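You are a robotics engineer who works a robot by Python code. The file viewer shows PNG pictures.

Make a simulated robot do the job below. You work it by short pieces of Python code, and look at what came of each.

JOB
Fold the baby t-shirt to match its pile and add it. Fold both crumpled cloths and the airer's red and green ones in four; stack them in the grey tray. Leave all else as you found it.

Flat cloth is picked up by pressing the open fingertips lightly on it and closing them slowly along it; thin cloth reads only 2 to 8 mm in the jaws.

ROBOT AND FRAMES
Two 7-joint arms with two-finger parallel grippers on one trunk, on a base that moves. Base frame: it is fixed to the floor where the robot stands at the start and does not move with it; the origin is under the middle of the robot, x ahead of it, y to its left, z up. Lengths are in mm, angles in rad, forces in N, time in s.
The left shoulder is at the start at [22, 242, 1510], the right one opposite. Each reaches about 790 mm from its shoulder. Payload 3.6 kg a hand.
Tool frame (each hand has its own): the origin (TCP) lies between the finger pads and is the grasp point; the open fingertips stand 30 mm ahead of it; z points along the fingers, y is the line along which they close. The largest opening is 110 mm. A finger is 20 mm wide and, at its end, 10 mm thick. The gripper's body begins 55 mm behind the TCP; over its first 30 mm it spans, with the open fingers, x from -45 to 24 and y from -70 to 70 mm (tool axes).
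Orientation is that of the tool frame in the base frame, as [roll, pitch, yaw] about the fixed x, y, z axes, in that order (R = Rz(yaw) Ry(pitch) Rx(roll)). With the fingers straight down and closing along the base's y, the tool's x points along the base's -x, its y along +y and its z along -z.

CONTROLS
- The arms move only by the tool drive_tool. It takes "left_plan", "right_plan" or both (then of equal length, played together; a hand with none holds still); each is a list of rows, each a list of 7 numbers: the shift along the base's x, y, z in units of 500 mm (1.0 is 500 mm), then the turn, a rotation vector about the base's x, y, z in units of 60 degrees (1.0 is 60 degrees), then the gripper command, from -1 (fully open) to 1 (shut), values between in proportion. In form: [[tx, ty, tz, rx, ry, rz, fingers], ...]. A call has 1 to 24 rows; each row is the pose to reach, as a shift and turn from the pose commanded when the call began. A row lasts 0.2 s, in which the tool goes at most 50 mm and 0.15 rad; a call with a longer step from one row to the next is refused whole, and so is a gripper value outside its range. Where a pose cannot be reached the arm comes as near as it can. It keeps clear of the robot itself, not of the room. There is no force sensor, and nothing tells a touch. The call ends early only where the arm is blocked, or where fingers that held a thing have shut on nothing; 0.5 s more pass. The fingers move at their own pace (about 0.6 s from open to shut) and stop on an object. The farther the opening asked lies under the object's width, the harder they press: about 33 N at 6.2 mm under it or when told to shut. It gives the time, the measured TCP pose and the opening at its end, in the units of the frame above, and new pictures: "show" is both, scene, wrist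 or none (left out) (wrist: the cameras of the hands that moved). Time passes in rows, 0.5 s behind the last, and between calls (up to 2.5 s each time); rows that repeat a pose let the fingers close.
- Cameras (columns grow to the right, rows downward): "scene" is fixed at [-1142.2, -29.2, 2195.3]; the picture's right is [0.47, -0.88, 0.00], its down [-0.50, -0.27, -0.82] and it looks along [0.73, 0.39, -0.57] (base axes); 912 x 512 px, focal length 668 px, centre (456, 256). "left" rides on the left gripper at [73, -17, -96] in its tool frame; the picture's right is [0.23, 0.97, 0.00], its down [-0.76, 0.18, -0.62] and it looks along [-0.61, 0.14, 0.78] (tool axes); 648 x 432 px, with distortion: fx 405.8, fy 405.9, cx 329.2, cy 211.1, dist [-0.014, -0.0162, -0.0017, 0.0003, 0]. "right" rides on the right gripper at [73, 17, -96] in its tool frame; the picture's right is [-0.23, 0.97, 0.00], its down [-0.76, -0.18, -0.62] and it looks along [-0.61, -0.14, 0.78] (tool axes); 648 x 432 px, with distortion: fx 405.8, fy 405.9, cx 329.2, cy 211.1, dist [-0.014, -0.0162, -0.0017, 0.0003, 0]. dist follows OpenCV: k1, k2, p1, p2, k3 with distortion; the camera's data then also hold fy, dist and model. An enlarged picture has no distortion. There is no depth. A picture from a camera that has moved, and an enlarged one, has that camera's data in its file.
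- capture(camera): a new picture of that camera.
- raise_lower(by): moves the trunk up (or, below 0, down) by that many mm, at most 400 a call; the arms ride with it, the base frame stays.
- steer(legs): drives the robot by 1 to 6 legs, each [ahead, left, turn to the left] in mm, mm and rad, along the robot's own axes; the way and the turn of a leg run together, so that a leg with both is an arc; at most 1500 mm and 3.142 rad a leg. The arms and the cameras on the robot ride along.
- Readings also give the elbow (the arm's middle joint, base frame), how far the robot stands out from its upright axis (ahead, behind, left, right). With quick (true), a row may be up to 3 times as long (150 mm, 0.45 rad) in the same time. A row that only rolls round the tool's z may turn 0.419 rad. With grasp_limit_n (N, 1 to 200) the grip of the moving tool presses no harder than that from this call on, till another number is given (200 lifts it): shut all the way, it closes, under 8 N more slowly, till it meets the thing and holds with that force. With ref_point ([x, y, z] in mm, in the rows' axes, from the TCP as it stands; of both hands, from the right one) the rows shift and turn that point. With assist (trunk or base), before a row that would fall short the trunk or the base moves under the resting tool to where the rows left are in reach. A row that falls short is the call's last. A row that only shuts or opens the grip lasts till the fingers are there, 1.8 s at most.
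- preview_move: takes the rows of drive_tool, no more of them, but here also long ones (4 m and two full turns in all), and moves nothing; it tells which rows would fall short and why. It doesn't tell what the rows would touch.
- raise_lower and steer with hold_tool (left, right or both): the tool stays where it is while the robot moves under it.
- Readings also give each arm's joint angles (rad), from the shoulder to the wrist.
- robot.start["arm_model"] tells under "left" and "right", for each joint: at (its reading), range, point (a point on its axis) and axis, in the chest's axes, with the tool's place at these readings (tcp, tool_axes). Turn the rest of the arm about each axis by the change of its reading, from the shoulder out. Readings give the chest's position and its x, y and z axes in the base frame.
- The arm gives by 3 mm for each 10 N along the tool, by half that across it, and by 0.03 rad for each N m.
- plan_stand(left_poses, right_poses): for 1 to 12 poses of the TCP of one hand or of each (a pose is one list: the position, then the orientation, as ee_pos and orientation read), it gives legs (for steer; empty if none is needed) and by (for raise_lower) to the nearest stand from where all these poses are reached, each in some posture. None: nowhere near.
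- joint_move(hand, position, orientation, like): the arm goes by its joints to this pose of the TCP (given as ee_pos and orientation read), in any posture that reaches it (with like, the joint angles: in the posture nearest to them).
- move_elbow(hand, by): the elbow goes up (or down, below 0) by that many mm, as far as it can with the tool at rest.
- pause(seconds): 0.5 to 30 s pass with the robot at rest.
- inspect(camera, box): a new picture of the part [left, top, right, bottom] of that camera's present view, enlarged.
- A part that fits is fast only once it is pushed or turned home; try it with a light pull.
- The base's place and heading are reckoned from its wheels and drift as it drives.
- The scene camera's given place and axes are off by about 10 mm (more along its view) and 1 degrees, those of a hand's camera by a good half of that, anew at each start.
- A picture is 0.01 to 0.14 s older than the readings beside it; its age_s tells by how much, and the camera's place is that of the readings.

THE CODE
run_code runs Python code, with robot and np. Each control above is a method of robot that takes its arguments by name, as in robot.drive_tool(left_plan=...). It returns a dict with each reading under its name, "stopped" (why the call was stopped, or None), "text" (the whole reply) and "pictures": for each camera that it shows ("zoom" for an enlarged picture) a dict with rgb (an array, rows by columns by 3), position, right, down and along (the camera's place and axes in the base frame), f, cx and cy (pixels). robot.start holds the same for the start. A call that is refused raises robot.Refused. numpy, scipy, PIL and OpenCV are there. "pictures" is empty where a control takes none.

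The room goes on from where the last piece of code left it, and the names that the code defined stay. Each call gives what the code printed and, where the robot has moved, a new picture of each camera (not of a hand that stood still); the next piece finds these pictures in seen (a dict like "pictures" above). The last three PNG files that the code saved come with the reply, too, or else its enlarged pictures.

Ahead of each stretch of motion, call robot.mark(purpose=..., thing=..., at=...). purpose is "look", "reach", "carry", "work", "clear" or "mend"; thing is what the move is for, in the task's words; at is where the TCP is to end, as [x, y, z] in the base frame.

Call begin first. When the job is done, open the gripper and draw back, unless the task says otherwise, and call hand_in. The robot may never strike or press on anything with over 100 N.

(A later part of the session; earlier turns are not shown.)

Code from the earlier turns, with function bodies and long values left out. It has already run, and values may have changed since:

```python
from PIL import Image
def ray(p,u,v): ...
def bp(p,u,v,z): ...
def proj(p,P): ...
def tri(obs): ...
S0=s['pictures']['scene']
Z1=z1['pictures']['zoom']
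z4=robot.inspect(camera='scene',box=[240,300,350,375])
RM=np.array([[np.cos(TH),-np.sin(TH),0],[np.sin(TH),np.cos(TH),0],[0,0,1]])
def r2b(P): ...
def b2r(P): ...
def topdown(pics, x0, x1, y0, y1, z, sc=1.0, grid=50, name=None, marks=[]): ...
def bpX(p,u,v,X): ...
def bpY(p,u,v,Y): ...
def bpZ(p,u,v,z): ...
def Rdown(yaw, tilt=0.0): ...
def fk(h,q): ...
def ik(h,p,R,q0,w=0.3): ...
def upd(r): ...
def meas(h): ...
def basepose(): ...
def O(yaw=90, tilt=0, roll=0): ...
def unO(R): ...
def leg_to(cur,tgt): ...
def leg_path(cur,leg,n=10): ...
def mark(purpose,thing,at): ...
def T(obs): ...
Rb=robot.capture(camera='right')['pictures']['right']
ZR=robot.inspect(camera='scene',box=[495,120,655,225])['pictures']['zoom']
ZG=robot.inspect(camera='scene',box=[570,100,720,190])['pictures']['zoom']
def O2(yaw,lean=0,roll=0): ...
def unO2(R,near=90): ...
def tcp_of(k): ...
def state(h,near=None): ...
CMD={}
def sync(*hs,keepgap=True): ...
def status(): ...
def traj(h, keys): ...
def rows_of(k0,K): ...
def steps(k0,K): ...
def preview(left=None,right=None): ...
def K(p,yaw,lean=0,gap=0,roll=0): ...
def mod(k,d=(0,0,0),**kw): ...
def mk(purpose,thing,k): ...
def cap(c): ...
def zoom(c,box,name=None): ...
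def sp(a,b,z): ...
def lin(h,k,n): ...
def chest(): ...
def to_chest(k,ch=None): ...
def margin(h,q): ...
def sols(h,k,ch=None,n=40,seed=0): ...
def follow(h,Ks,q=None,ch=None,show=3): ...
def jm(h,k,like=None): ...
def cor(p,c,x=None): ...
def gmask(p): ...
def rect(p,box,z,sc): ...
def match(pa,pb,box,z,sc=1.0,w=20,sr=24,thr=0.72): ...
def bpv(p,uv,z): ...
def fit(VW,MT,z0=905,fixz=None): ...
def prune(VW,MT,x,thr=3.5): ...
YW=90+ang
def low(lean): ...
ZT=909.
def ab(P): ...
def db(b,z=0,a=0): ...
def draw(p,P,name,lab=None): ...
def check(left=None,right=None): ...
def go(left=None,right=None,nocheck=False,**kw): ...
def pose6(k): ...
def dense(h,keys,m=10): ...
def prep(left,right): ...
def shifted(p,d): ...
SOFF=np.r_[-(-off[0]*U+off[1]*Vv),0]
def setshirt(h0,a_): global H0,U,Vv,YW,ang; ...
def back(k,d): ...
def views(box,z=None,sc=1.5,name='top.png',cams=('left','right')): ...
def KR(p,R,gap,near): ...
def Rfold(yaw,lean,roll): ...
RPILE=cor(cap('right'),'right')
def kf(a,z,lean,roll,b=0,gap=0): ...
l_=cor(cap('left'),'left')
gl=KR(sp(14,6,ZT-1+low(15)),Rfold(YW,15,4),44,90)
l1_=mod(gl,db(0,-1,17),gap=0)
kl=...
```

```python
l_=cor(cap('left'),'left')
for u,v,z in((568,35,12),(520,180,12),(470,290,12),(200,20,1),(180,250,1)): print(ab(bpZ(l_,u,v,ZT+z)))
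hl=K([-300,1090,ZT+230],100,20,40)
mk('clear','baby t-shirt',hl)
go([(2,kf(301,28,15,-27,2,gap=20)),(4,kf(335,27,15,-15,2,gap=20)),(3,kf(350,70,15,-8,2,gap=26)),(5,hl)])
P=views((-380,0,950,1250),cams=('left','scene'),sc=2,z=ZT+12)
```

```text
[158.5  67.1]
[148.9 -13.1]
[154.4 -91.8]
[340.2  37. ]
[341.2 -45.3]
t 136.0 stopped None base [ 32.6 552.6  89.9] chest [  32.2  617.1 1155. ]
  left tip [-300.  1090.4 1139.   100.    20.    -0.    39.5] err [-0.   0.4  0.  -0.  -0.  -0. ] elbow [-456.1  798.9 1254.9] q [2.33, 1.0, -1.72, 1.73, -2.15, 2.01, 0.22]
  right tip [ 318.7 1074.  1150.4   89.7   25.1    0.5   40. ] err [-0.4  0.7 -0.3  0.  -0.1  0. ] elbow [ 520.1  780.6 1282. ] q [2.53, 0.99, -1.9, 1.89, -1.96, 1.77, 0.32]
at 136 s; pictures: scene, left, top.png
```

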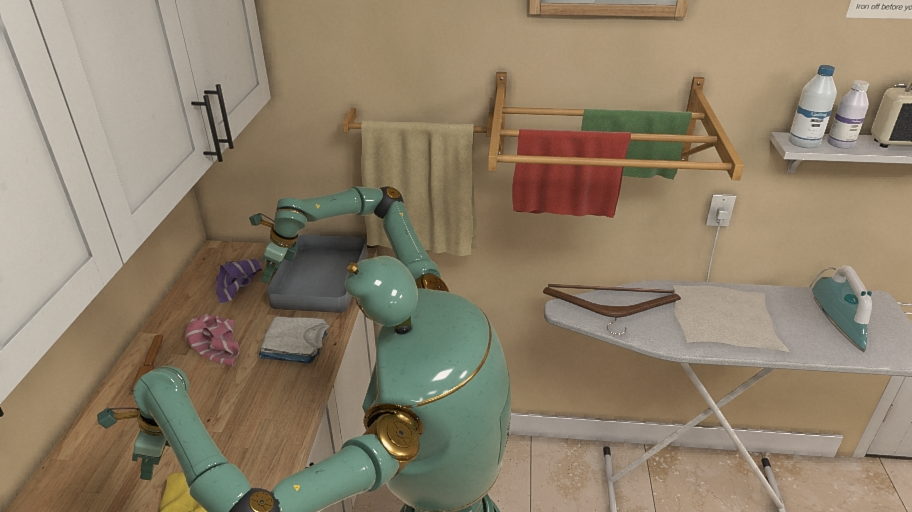

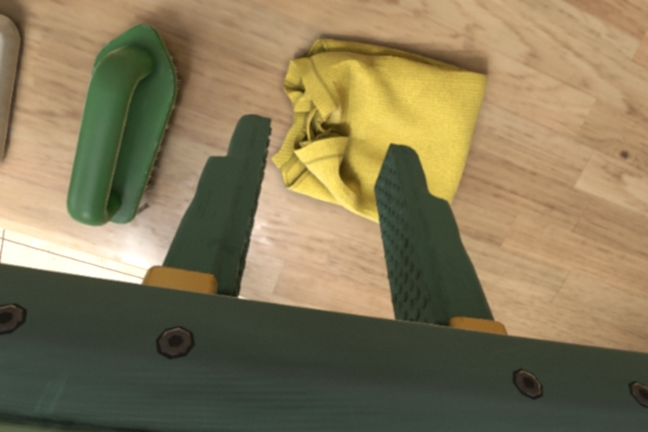

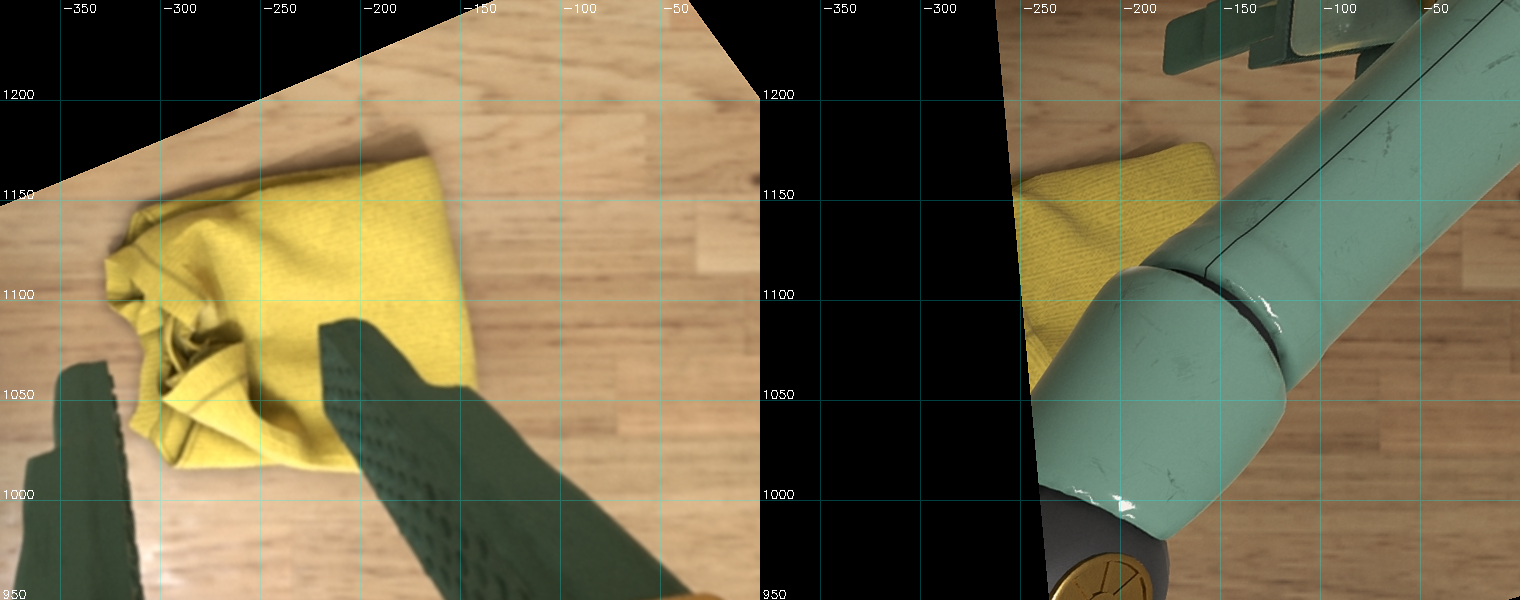

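```python
rbc=cor(Rb,'right')
topdown([RPILE],220,480,900,1160,ZT+32,2.5,name='a.png');topdown([rbc],220,480,900,1160,ZT+32,2.5,name='b.png')
Zp=shifted(z4['pictures']['zoom'],SOFF);topdown([Zp],220,480,900,1160,ZT+32,2.5,name='c.png')
A=np.hstack([np.array(Image.open(n)) for n in('a.png','b.png','c.png')]);Image.fromarray(A).save('top.png')
import os
for n in('a.png','b.png','c.png'): os.remove(n)
print(T([(RPILE,343,271),(Zp,641,319)]),T([(RPILE,301,257),(Zp,556,371)]),T([(RPILE,430,60),(Zp,333,114)]),T([(RPILE,272,104),(Zp,228,328)]))
def chest_at(X,low_):
    if low_: A=np.array([[-0.3724,0.8679,-0.3288],[-0.919,-0.3943,-0.0001],[-0.1297,0.3021,0.9444]]).T;return np.array([X,670.5,1025.]),RM.T@A
    c,A=chest();return np.array([X,c[1],c[2]]),A
ch=chest_at(33,True)
def kk(p,yaw,lean,roll,gap=0): return KR(p,Rfold(yaw,lean,roll),gap,yaw)
pl=[kk([-152,1030,915],99,45,9),kk([-200,1025,1000],99,45,-5),kk([-220,1025,1110],95,45,0),kk([0,1010,1150],50,45,0),kk([275,950,1150],0,45,0),kk([275,1020,1060],0,45,-5),kk([275,1100,960],0,45,-15)]
pr=[kk([-172,1153,915],99,15,9),kk([-220,1148,1000],99,15,-5),kk([-231,1150,1110],95,15,0),kk([80,1106,1150],50,15,0),kk([400,950,1150],0,15,0),kk([400,1020,1060],0,15,-5),kk([400,1100,960],0,15,-15)]
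def densify(L,n=4): return [a+(b-a)*t for a,b in zip(L,L[1:]) for t in np.arange(n)/n]+[L[-1]]
follow('left',densify(pl),ch=ch,show=4);follow('right',densify(pr),ch=ch,show=4);
```

```text
(array([286.6, 937.7, 927.8]), [0.2, 0.2]) (array([249.1, 961.1, 932.5]), [1.2, 1.2]) (array([ 395. , 1107.3,  932.8]), [6.4, 6.4]) (array([ 255.8, 1101.8,  937.2]), [2.3, 2.3])
0 e25 [2.35, 0.64, -1.75, 2.47, -2.71, 2.22, 1.08] elbow [-372.4  931.5 1129.7] wrist [ -89.1  903.8 1077.3]
4 e22 [2.5, 1.06, -1.51, 2.47, -2.35, 2.01, 0.92] elbow [-466.4  835.  1119.8] wrist [-186.8  889.3 1171.2]
8 e0 [2.75, 1.05, -1.46, 2.27, -2.21, 2.15, 0.54] elbow [-465.8  805.3 1154.4] wrist [-206.5  870.  1265.5]
12 e0 [2.53, 0.6, -1.18, 2.03, -1.9, 1.74, 0.38] elbow [-363.7  902.9 1186.7] wrist [-100.   890.8 1305.5]
16 e0 [2.38, -0.15, -1.1, 1.33, -1.68, 1.48, -0.31] elbow [-135.9  953.8 1169. ] wrist [ 119.4  949.9 1305.5]
20 e0 [2.15, -0.13, -1.2, 1.29, -1.69, 1.39, -0.44] elbow [-142.6  983.2 1102.6] wrist [ 119.4 1033.5 1214.9]
24 e0 [1.95, -0.21, -1.26, 0.9, -1.6, 1.44, -0.8] elbow [-116.2  987.2 1040.1] wrist [ 119.4 1140.2 1110.2]
0 e12 [2.16, -0.36, -1.57, 0.81, -1.98, 1.65, 0.56] elbow [ 136.7  961.9 1088.8] wrist [-117.9 1095.5 1122.5]
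4 e94 [2.36, -0.36, -1.57, 0.89, -2.0, 1.81, 0.51] elbow [ 136.8  942.6 1141.5] wrist [-127.9 1048.1 1192.8]
8 e116 [2.55, -0.36, -1.57, 0.75, -1.81, 1.83, 0.49] elbow [ 136.9  913.5 1189. ] wrist [-109.2 1034.8 1281.6]
12 e0 [2.7, 0.04, -1.68, 0.98, -2.19, 2.59, 0.57] elbow [ 257.3  910.6 1240.2] wrist [  43.3 1062.4 1362.5]
16 e83 [2.93, 0.98, -1.85, 1.83, -2.32, 2.82, 1.14] elbow [ 519.1  799.2 1181.9] wrist [ 328.1  972.3 1313.8]
20 e0 [2.9, 0.92, -2.08, 1.72, -2.37, 2.81, 0.98] elbow [ 507.5  816.1 1186.5] wrist [ 343.  1038.5 1271.7]
24 e0 [2.48, 0.78, -2.0, 1.42, -2.35, 2.62, 1.0] elbow [ 475.   898.7 1138.8] wrist [ 343.  1155.  1165.2]
at 136 s; pictures: top.png
```

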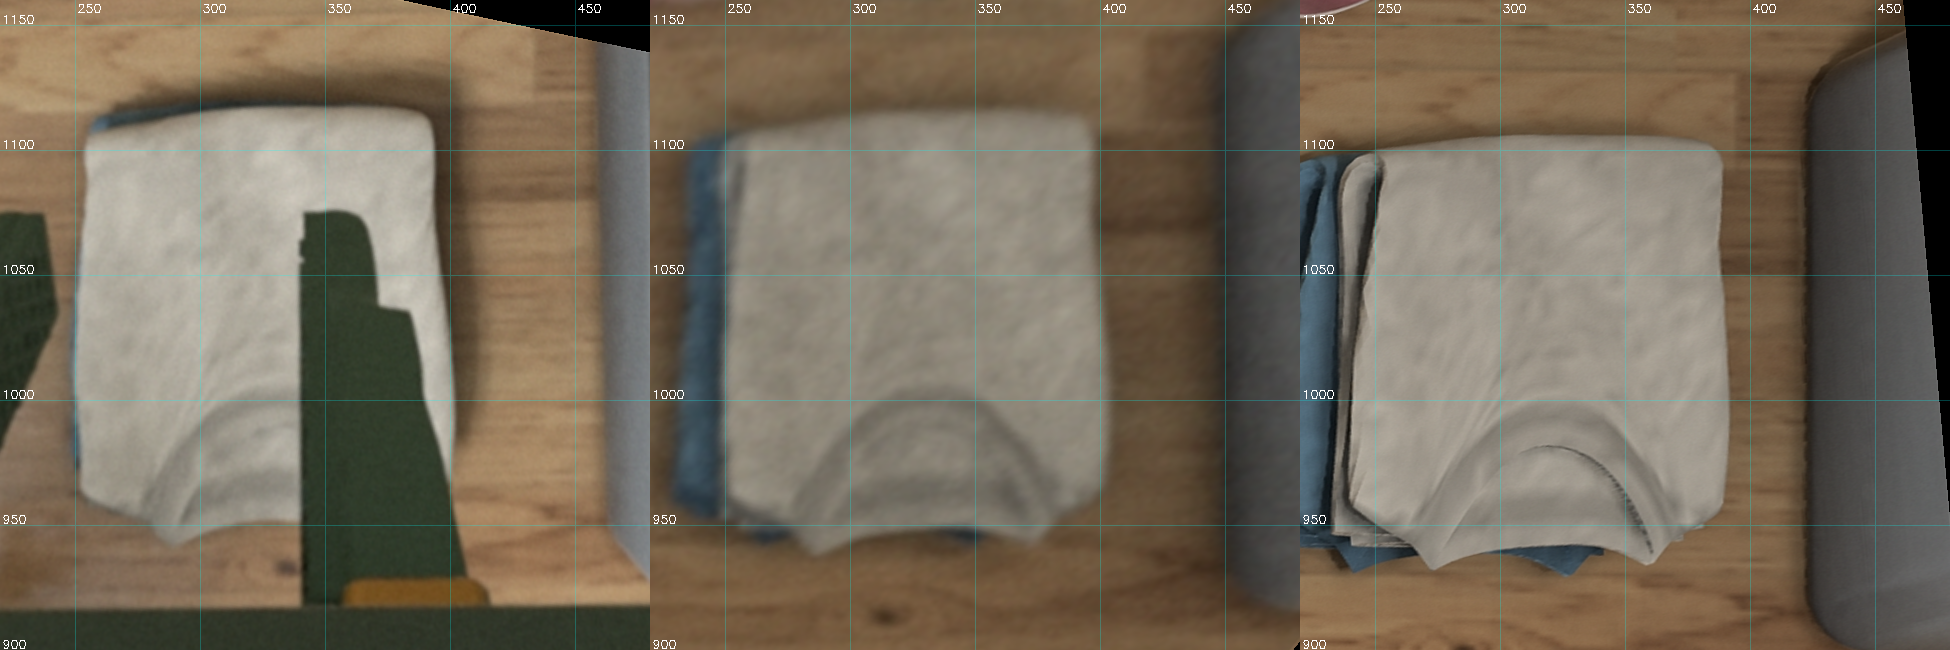

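```python
zl_=cor(zoom('left',[250,20,500,225],'a.png'),'left')
zoom('left',[265,55,395,215],'b.png');
```

```text
at 136 s; pictures: a.png, b.png
```

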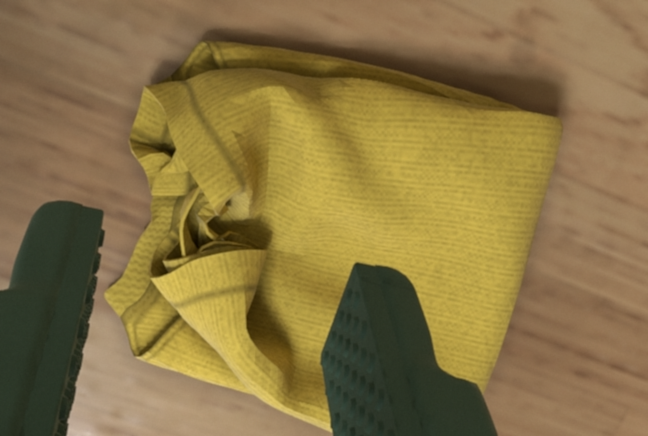

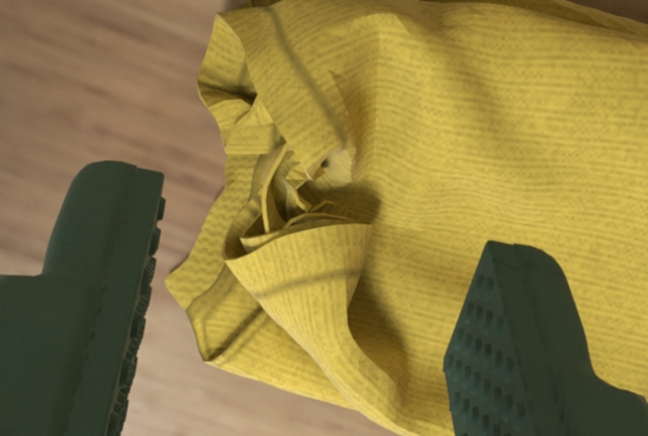

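```python
mark('reach','baby t-shirt',[-165,1150,990])
r=upd(robot.steer(legs=[leg_to(basepose(),(-35,553,90))]));sync()
fa=9.5;fu=np.array([np.cos(np.radians(fa)),np.sin(np.radians(fa)),0]);fv=np.array([-fu[1],fu[0],0])
F0=np.array([-151.5,1091,0])
def fp(a,b,z): return F0+a*fu+b*fv+[0,0,ZT+z]
gl=kk(fp(-10,-58,2+low(45)),90+fa,45,8,34);gr=kk(fp(-10,64,2+low(15)),90+fa,15,8,34)
kl=[(8,mod(gl,(-10,-10,75))),(4,mod(gl,(0,0,45)))];kr=[(9,mod(gr,(40,0,85))),(3,mod(gr,(0,0,45)))]
print(check(kl+[(3,gl)],kr+[(3,gr)]))
```

```text
every row is in reach
at 138 s; pictures: scene, right, left
```

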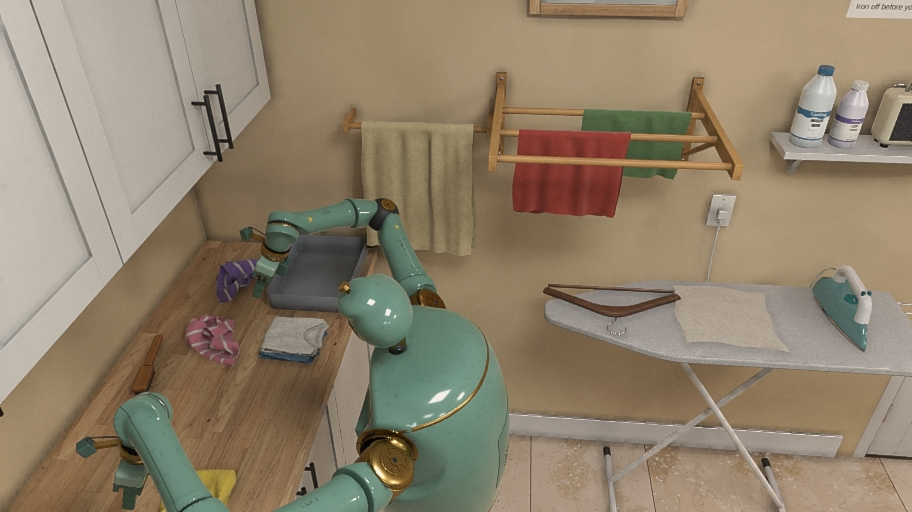

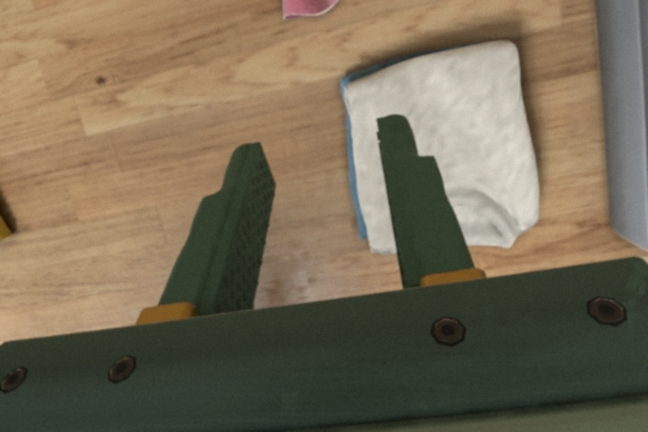

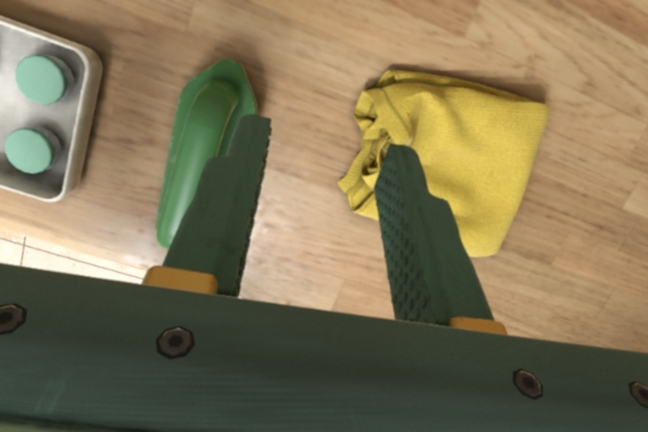

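```python
l_=cor(cap('left'),'left')
A_=bpZ(l_,548,105,ZT+10);B_=bpZ(l_,494,254,ZT+10);print(A_,B_,bpZ(l_,520,190,ZT+10))
d_=(A_-B_);fa=np.degrees(np.arctan2(d_[1],d_[0]))-90;F0=np.r_[((A_+B_)/2)[:2],0];W_=np.linalg.norm(d_);print(fa,F0,W_)
fu=np.array([np.cos(np.radians(fa)),np.sin(np.radians(fa)),0]);fv=np.array([-fu[1],fu[0],0])
gl=kk(fp(-10,-W_/2+24,2+low(45)),90+fa,45,8,34);gr=kk(fp(-10,W_/2-15,2+low(15)),90+fa,15,8,34)
kl=[(8,mod(gl,(-10,-10,75))),(4,mod(gl,(0,0,40)))];kr=[(9,mod(gr,(40,0,85))),(3,mod(gr,(0,0,40)))]
mk('reach','baby t-shirt',gr)
go(kl,kr)
l_=cor(cap('left'),'left');r_=cor(cap('right'),'right')
draw(l_,[fp(7,-W_/2+17,0),fp(-27,-W_/2+17,12)],'a.png',['out','in']);draw(r_,[fp(7,W_/2-17,0),fp(-27,W_/2-17,12)],'b.png',['out','in'])
```

```text
[-163.3 1171.2  919. ] [-138.  1022.4  919. ] [-147.1 1091.4  919. ]
9.657150246071865 [-150.7 1096.8    0. ] 150.91368569111586
t 140.8 stopped None base [-33.3 553.2  90.1] chest [ -33.7  616.6 1155.6]
  left tip [-152.2 1044.6  957.5   91.9   44.5   11.2   33.5] err [-0.3  0.2 -0.6  0.2  0.  -0. ] elbow [-351.6  919.5 1261. ] q [2.16, 0.32, -2.12, 2.25, -2.73, 1.83, 1.54]
  right tip [-171.5 1154.4  953.    97.4   14.8    8.2   34.1] err [-0.8 -0.4 -0.6 -0.1 -0.1 -0.1] elbow [  98.2  927.8 1180.1] q [1.86, -0.27, -1.77, 0.77, -1.86, 1.45, 0.48]
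at 141 s; pictures: scene, right, left, a.png, b.png
```

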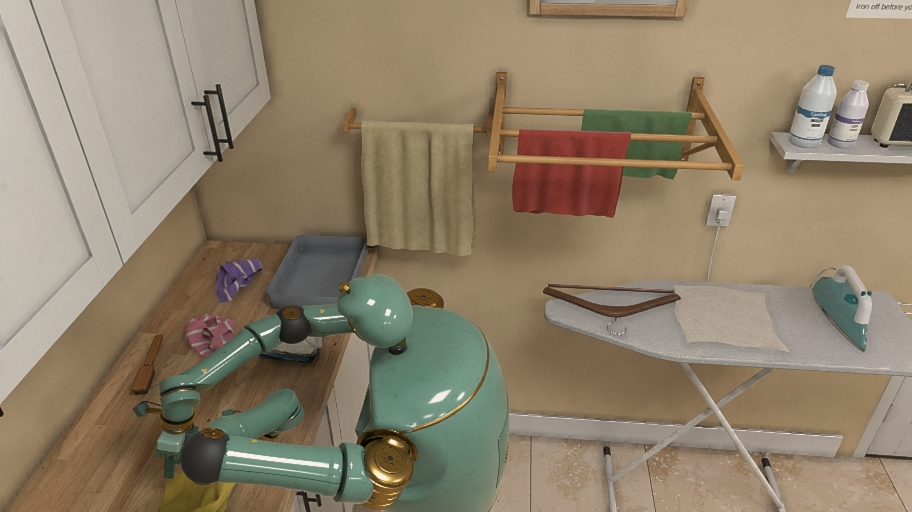

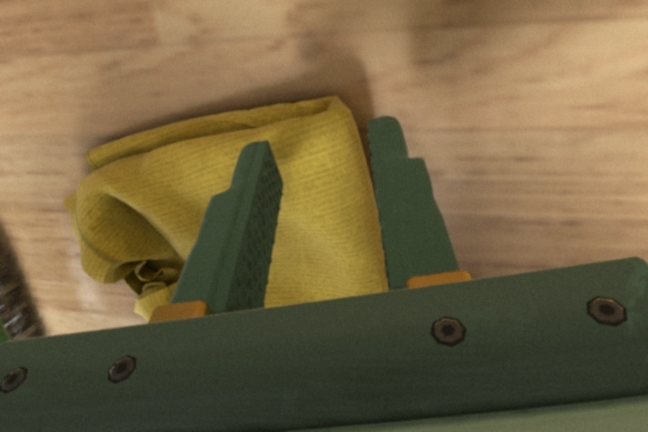

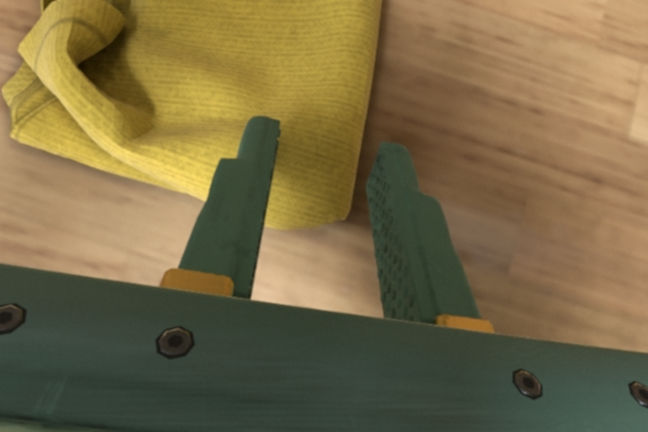

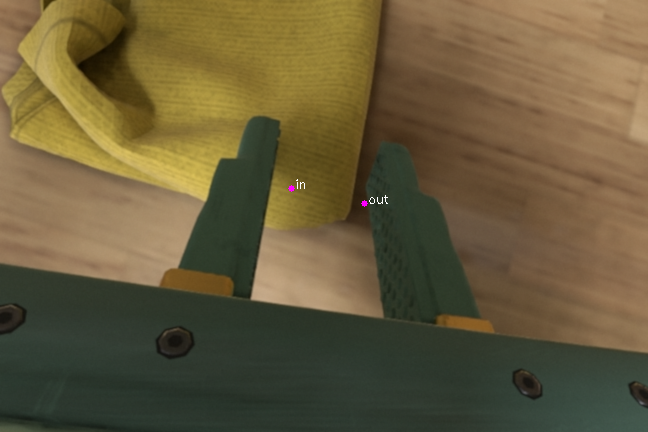

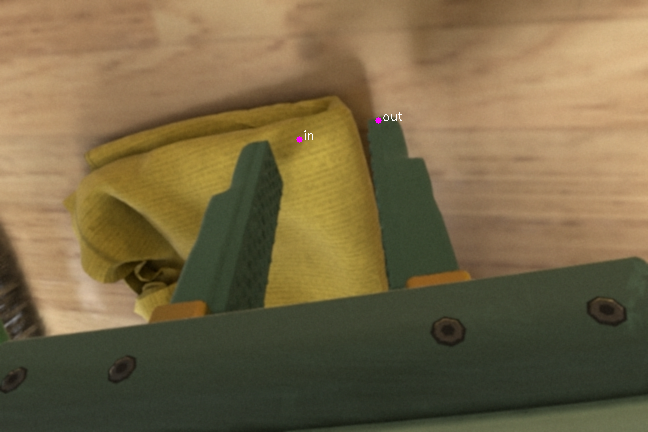

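```python
gr=mod(gr,-4*fu);gl=mod(gl,-1*fu)
l1_=mod(gl,-11*fu+[0,0,-2.5],gap=0);r1_=mod(gr,-11*fu+[0,0,-2.5],gap=0)
def pin(g,g1,up): return [(4,g),(7,g1),(2,mod(g1,(0,.5,.4))),(3,mod(g1,up))]
mk('carry','baby t-shirt',mod(r1_,(0,0,35)))
go(pin(gl,l1_,(0,0,38)),pin(gr,r1_,(0,0,38)))
```

```text
t 144.7 stopped None base [-33.3 553.2  90.1] chest [ -33.8  616.6 1155.5]
  left tip [-164.4 1042.7  953.9   91.8   44.4   11.3    7.3] err [-0.7  0.3  0.3  0.  -0.   0.1] elbow [-363.2  917.3 1258.1] q [2.16, 0.36, -2.13, 2.27, -2.76, 1.82, 1.54]
  right tip [-186.7 1151.4  949.8   97.4   14.7    8.2    7.3] err [-1.2 -0.8  0.7 -0.1 -0.1 -0.1] elbow [  78.6  920.9 1174.9] q [1.85, -0.33, -1.77, 0.68, -1.85, 1.45, 0.46]
at 145 s; pictures: scene, right, left
```

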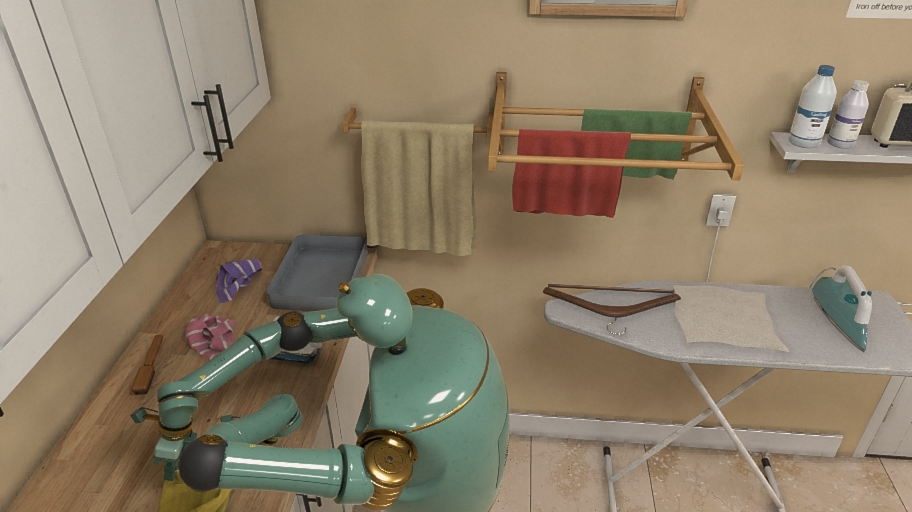

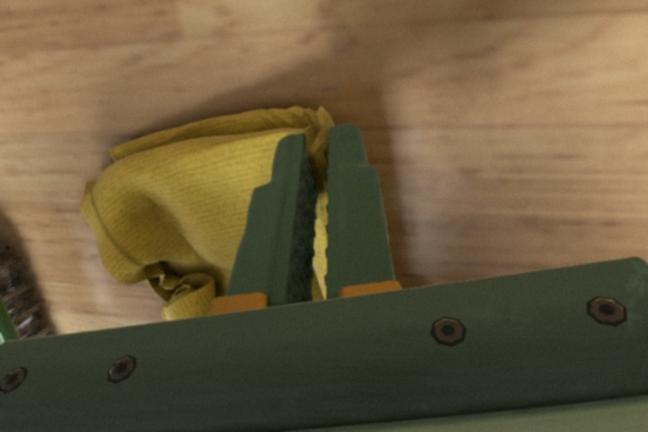

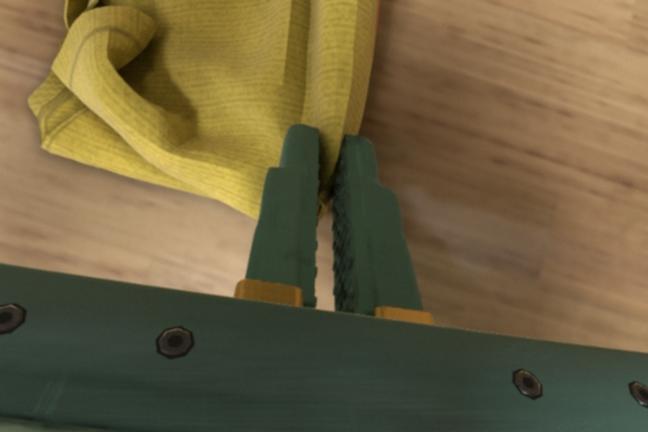

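```python
HD=np.linalg.norm((CMD['right']-CMD['left'])[:2])/2
def pair(C,phi,rho,gap=0,ll=45,lr=15,hd=None):
    hd=HD if hd is None else hd
    v=np.array([-np.sin(np.radians(phi)),np.cos(np.radians(phi)),0]);C=np.array([C[0],C[1],ZT+C[2]])
    return kk(C-hd*v+[0,0,2.2],90+phi,ll,rho,gap),kk(C+hd*v-[0,0,2.2],90+phi,lr,rho,gap)
def two(L): return [(n,k[0]) for n,k in L],[(n,k[1]) for n,k in L]
L=[(4,pair((-165,1085,125),9,4)),(4,pair((-110,1055,200),2,0)),(4,pair((0,1020,212),-28,0)),(4,pair((120,985,212),-60,0)),(5,pair((222,962,212),-88.5,0))]
print(check(*two(L)))
mk('carry','baby t-shirt',L[-1][1][1])
go(*two(L))
zoom('scene',[180,240,360,440],'a.png')
```

```text
every row is in reach
t 149.8 stopped None base [-33.3 553.2  90.1] chest [ -33.8  617.3 1154.1]
  left tip [ 165.2  961.  1123.8    2.    45.4   -0.4    7. ] err [-0.8  0.5  0.6  0.5  0.4 -0.4] elbow [-276.   938.5 1230.9] q [2.0, 0.09, -1.43, 1.67, -1.65, 1.08, -0.21]
  right tip [ 276.5  963.  1119.3    1.7   15.    -0.2    7. ] err [-1.4 -0.5  0.5  0.2 -0.  -0.2] elbow [ 441.7  778.  1305.1] q [2.64, 0.93, -2.05, 2.01, -2.0, 2.3, 1.64]
at 151 s; pictures: scene, right, left, a.png
```

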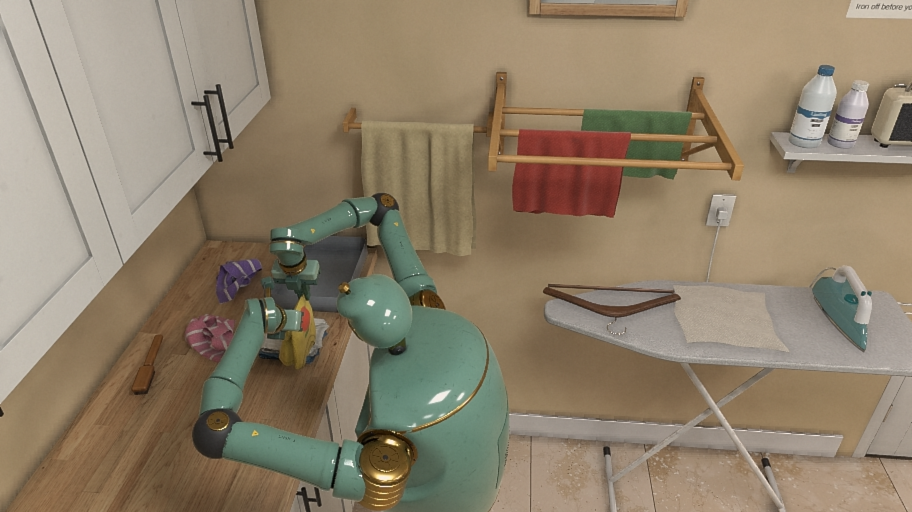

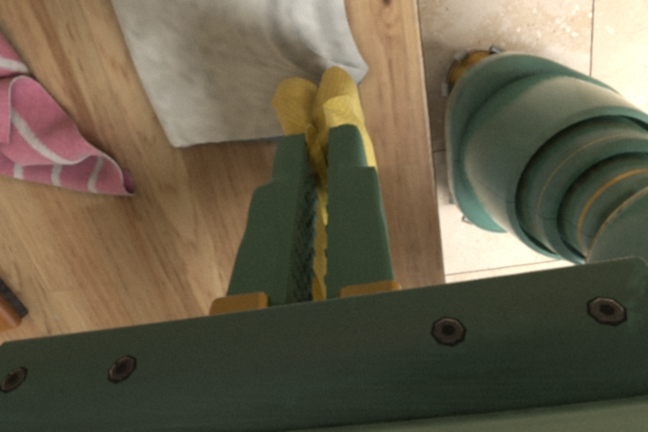

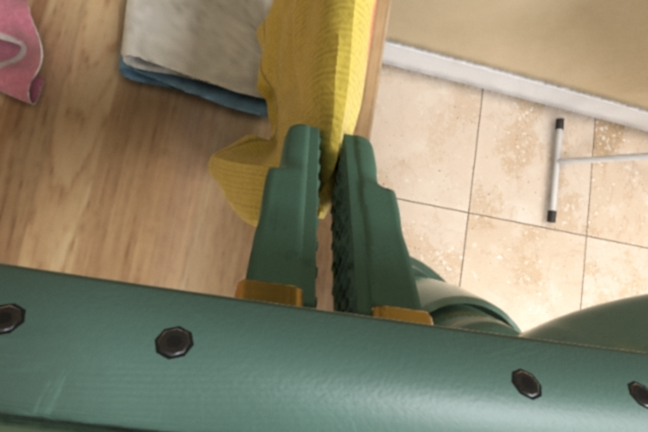

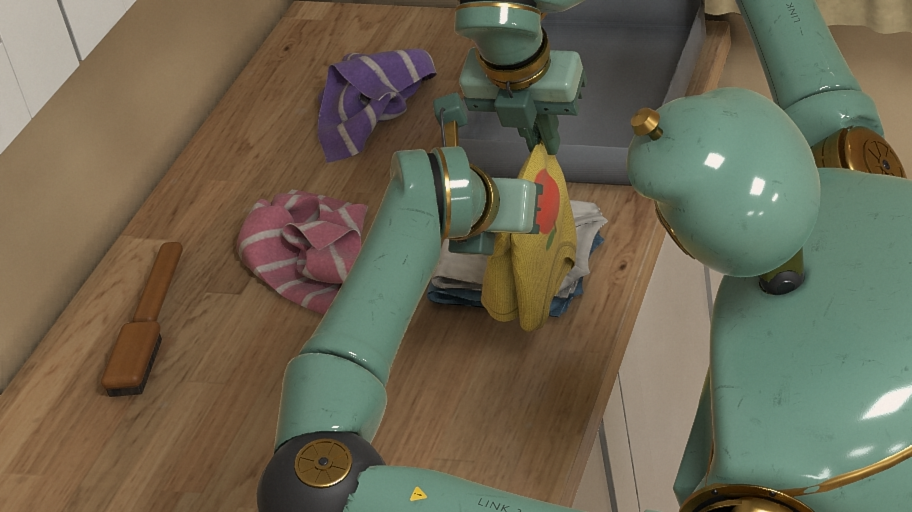

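```python
Zh=shifted(zoom('scene',[255,285,345,380],'a.png'),SOFF)
zl_=cor(zoom('left',[180,20,400,240],'b.png'),'left');zr_=cor(zoom('right',[240,40,420,190],'c.png'),'right')
```

```text
at 152 s; pictures: a.png, b.png, c.png
```

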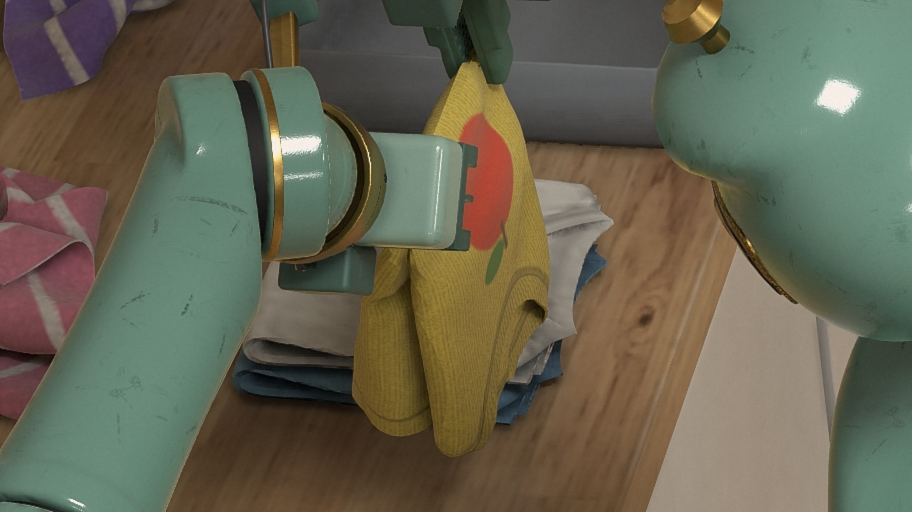

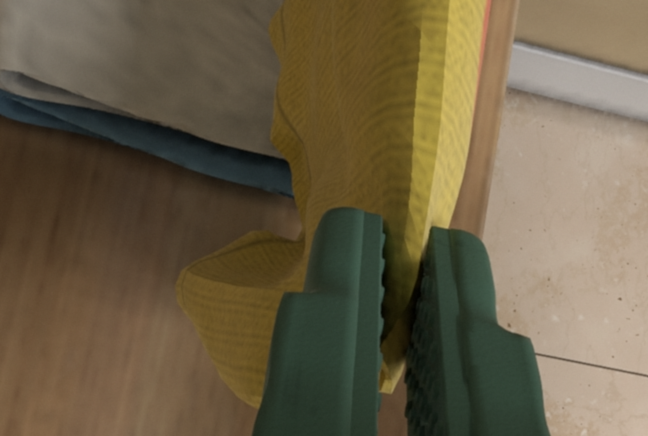

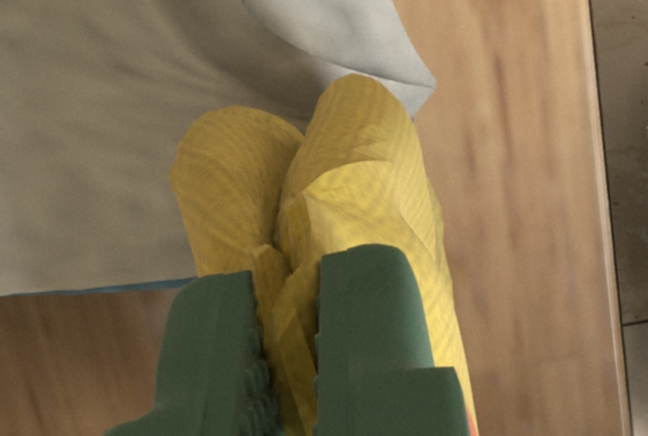

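```python
print('bottom',bpX(Zh,452,455,150),bpX(Zh,395,435,152),'tips',bpX(Zh,490,82,270))
for nm,p,X,pts in(('red',ZR,537,[(183,46),(728,62),(157,443),(645,476),(400,461)]),('red back',ZR,559,[(165,445),(651,465),(272,456)]),('green',ZG,690,[(108,51),(724,69),(619,452),(331,432)]),('green back',ZG,712,[(635,422)])):
    for u,v in pts: print(nm,bpX(p,u,v,X))
print('rod dia',bpX(ZR,800,67,548)-bpX(ZR,800,101,548))
print('towel',bpX(S0,362,123,770),bpX(S0,474,125,770),bpX(S0,470,254,760),bpX(S0,367,246,760),bpX(S0,343,127,770))
Zt=shifted(Z1,SOFF)
print('tray bottom corners',bpZ(Zt,432,294,ZT),bpZ(Zt,645,307,ZT))
for z in(60,66,72):print(z,[bpZ(Zt,u,v,ZT+z) for u,v in((417,247),(645,262),(714,88),(515,76))])
```

```text
bottom [150.  957.5 971. ] [152.  984.9 979.8] tips [ 270.   955.  1105.2]
red [ 537.   404.4 1494.8]
red [ 537.   123.2 1497.1]
red [ 537.   406.2 1253.2]
red [ 537.   132.4 1246.4]
red [ 537.   269.2 1248.8]
red back [ 559.   401.4 1239.2]
red back [ 559.   126.1 1240.7]
red back [ 559.   339.9 1235.1]
green [ 690.   230.1 1494.6]
green [ 690.   -58.4 1496.1]
green [ 690.   -46.7 1291.6]
green [ 690.    97.1 1296.1]
green back [ 712.   -57.4 1297.6]
rod dia [ 0.   3.  19.1]
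towel [ 770.   868.8 1394.7] [ 770.   534.3 1401.4] [760.  540.  948.9] [760.  884.9 960. ] [ 770.   927.9 1379.6]
tray bottom corners [ 465.9 1142.4  909. ] [465.  922.3 909. ]
60 [array([ 465.6, 1148. ,  969. ]), array([462.3, 915.8, 969. ]), array([779.1, 911.3, 969. ]), array([ 783.3, 1139.8,  969. ])]
66 [array([ 458.1, 1144.5,  975. ]), array([454.8, 913.4, 975. ]), array([770.1, 909. , 975. ]), array([ 774.2, 1136.4,  975. ])]
72 [array([ 450.5, 1141.1,  981. ]), array([447.3, 911.1, 981. ]), array([761. , 906.7, 981. ]), array([ 765.2, 1132.9,  981. ])]
at 152 s; pictures: none, as the robot has not moved
```

```python
mark('carry','baby t-shirt',[400,960,1150])
r=upd(robot.steer(legs=[leg_to(basepose(),(88,553,90))]));sync();status()
P=views((200,480,880,1160),z=ZT+25,sc=2.5)
```

```text
t 153.4 stopped None base [ 88.7 552.6  90.4] chest [  86.3  617.2 1154.3]
  left tip [ 284.1  962.3 1123.6    1.5   45.1    0.2    7. ] err [0. 0. 0. 0. 0. 0.] elbow [-154.9  936.8 1233.1] q [2.0, 0.09, -1.43, 1.66, -1.65, 1.08, -0.22]
  right tip [ 395.   964.8 1119.5    2.1   15.2   -0.3    7. ] err [0. 0. 0. 0. 0. 0.] elbow [ 562.   780.  1304.9] q [2.64, 0.93, -2.05, 2.01, -2.0, 2.3, 1.64]
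at 154 s; pictures: scene, right, left, top.png
```

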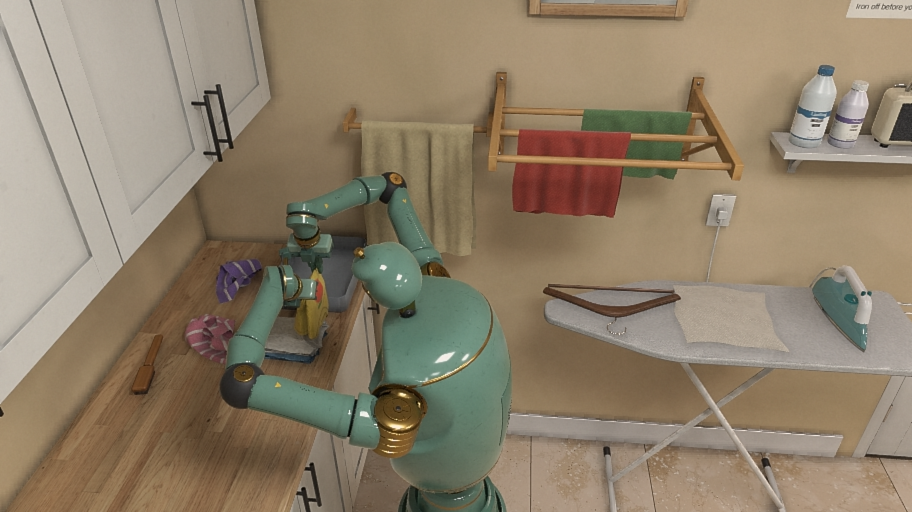

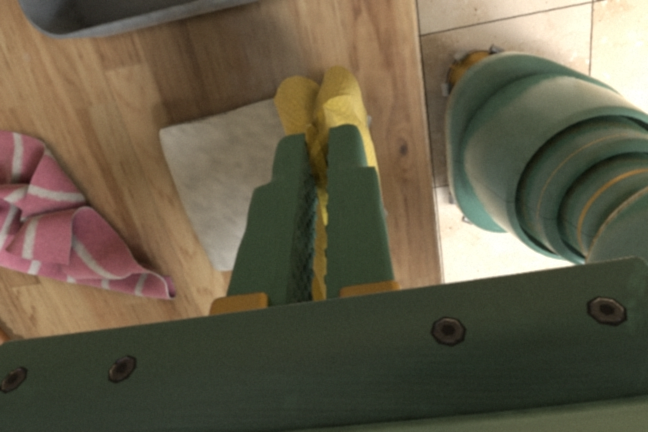

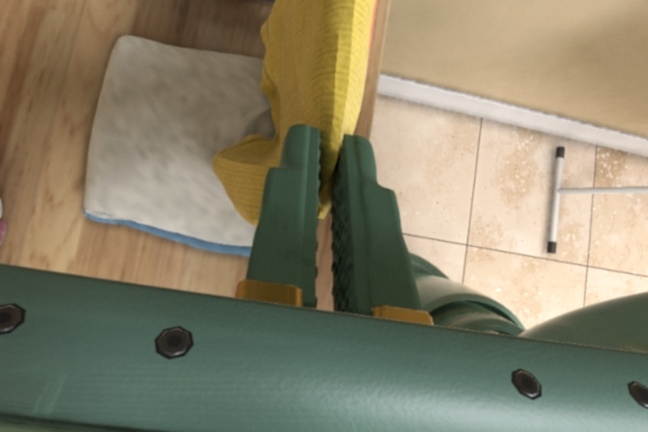

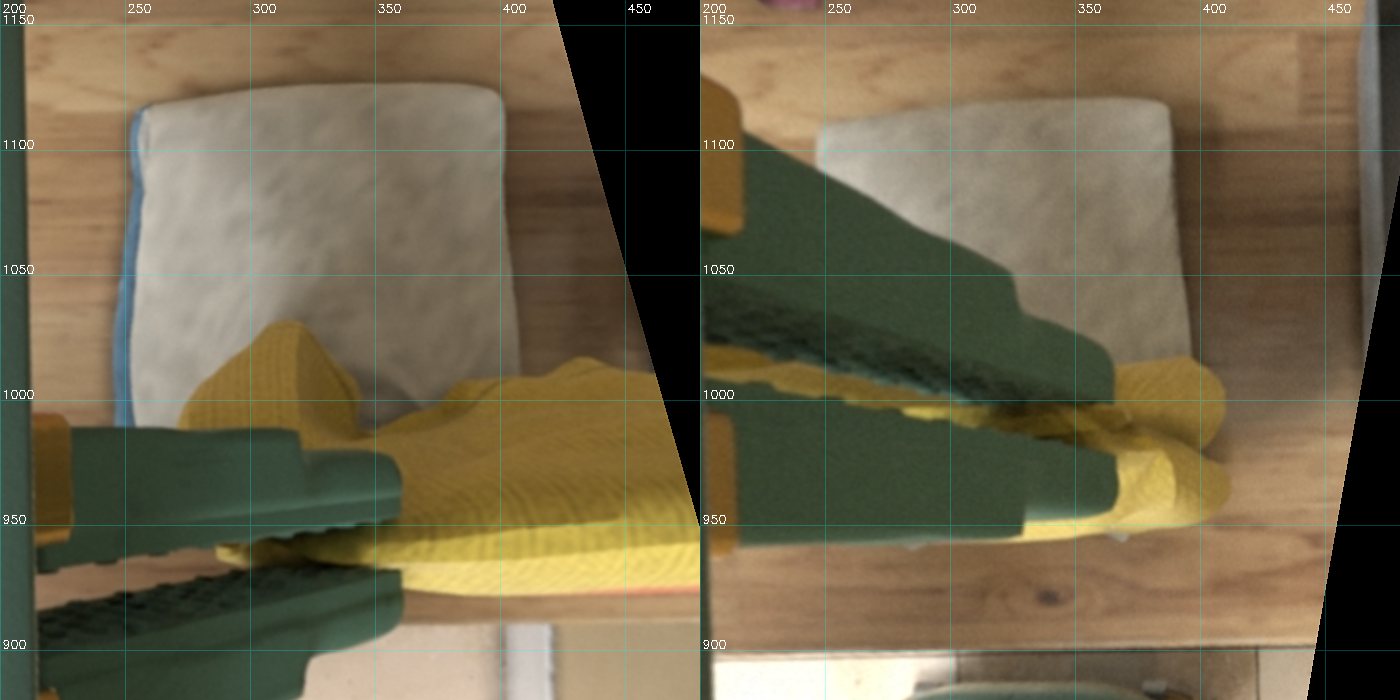

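```python
ph=-88.5
L=[(3,pair((333,938,194),ph,0)),(2,pair((333,952,170),ph,-2)),(3,pair((332,998,140),ph,-7)),(3,pair((331,1052,98),ph,-13)),(3,pair((330,1086,62),ph,-18)),(3,pair((330,1100,42),ph,-20))]
mk('carry','baby t-shirt',L[-1][1][1])
go(*two(L))
zoom('scene',[235,290,355,385],'a.png')
```

```text
t 158.1 stopped None base [ 88.9 552.7  90.4] chest [  87.1  615.9 1154.6]
  left tip [ 273.2 1099.1  957.    20.6   42.   -27.3    7. ] err [-0.8  0.6  3.8  0.2  0.4 -0.1] elbow [ -82.8  937.6 1113. ] q [1.62, -0.14, -1.47, 0.72, -1.36, 1.35, -1.11]
  right tip [ 385.7 1101.8  955.1    6.5   14.1  -20.6    7.3] err [-0.3  0.4  6.3 -0.2  0.   0. ] elbow [ 449.   919.8 1220.9] q [2.05, 0.47, -2.16, 1.15, -1.93, 2.13, 1.3]
at 159 s; pictures: scene, right, left, a.png
```

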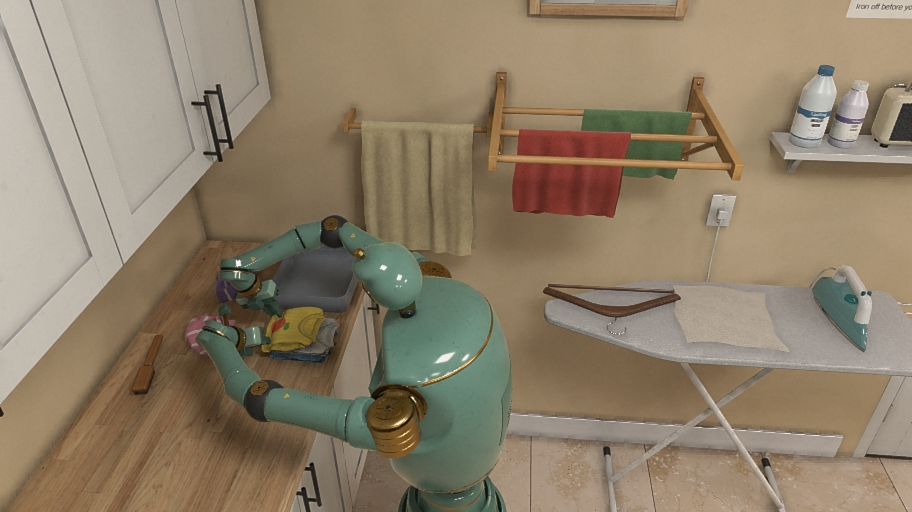

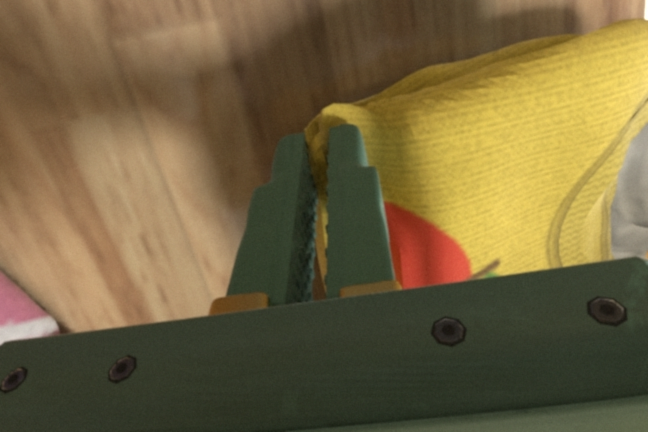

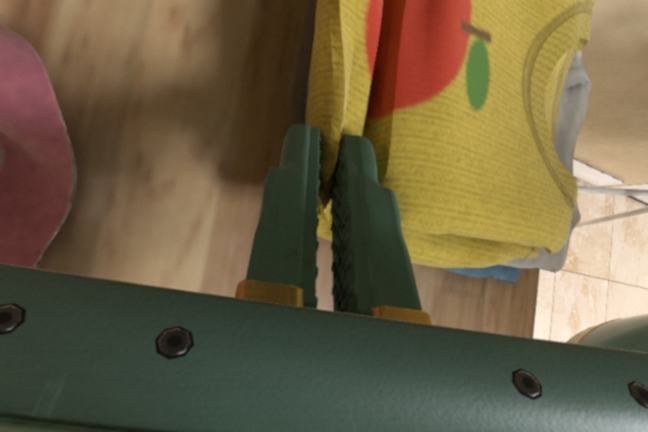

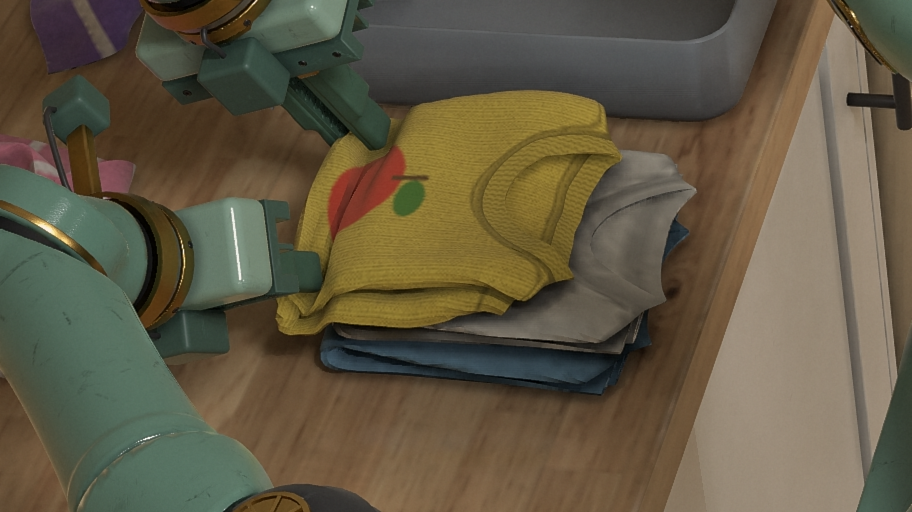

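```python
Zh=shifted(zoom('scene',[235,290,355,385]),SOFF);l_=cor(cap('left'),'left');r_=cor(cap('right'),'right')
print('grey tips',bpZ(Zh,667,299,ZT+25),bpZ(Zh,696,190,ZT+25),'grey fold',bpZ(Zh,335,328,ZT+25))
for z in(35,45): print(z,'yellow tips',bpZ(Zh,574,276,ZT+z),bpZ(Zh,622,157,ZT+z),'fold',bpZ(Zh,277,312,ZT+z),'sh',bpZ(Zh,525,300,ZT+z),bpZ(Zh,604,106,ZT+z))
print(T([(Zh,574,276),(l_,578,215)]),T([(Zh,394,177),(l_,462,22)]))
print('left cam grey',bpZ(l_,583,50,ZT+25),'yellow',bpZ(l_,578,215,ZT+42),bpZ(l_,594,15,ZT+42),'fold',bpZ(l_,308,60,ZT+45))
```

```text
grey tips [288.3 902.9 934. ] [374.8 908.2 934. ] grey fold [ 251.4 1067.2  934. ]
35 yellow tips [290.5 951.4 944. ] [386.6 950.6 944. ] fold [ 249.9 1095.5  944. ] sh [270.2 971.7 944. ] [428.4 971.3 944. ]
45 yellow tips [279.6 947.3 954. ] [375.  946.5 954. ] fold [ 239.3 1090.3  954. ] sh [259.5 967.4 954. ] [416.4 967.1 954. ]
(array([285.3, 948.3, 951.9]), [2.4, 2.4]) (array([ 339.6, 1058.6,  964. ]), [2.1, 2.1])
left cam grey [402.1 922.3 934. ] yellow [288.1 943.3 951. ] [409.  942.2 951. ] fold [ 305.6 1114.6  954. ]
at 159 s; pictures: 223_zoom.png
```

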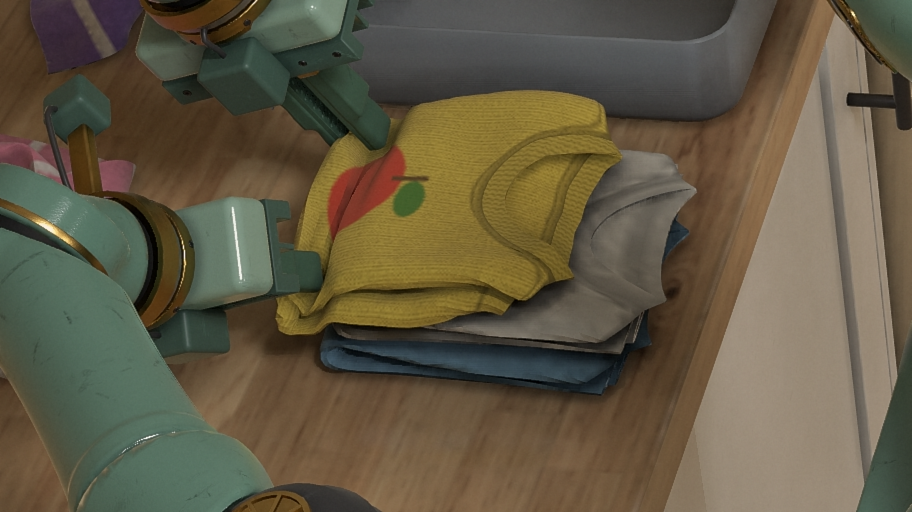

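```python
zn=zoom('scene',[240,300,350,375])
Z4=z4['pictures']['zoom']
Image.fromarray(np.vstack([Z4['rgb'],zn['rgb']])).save('a.png')
```

```text
at 159 s; pictures: a.png
```

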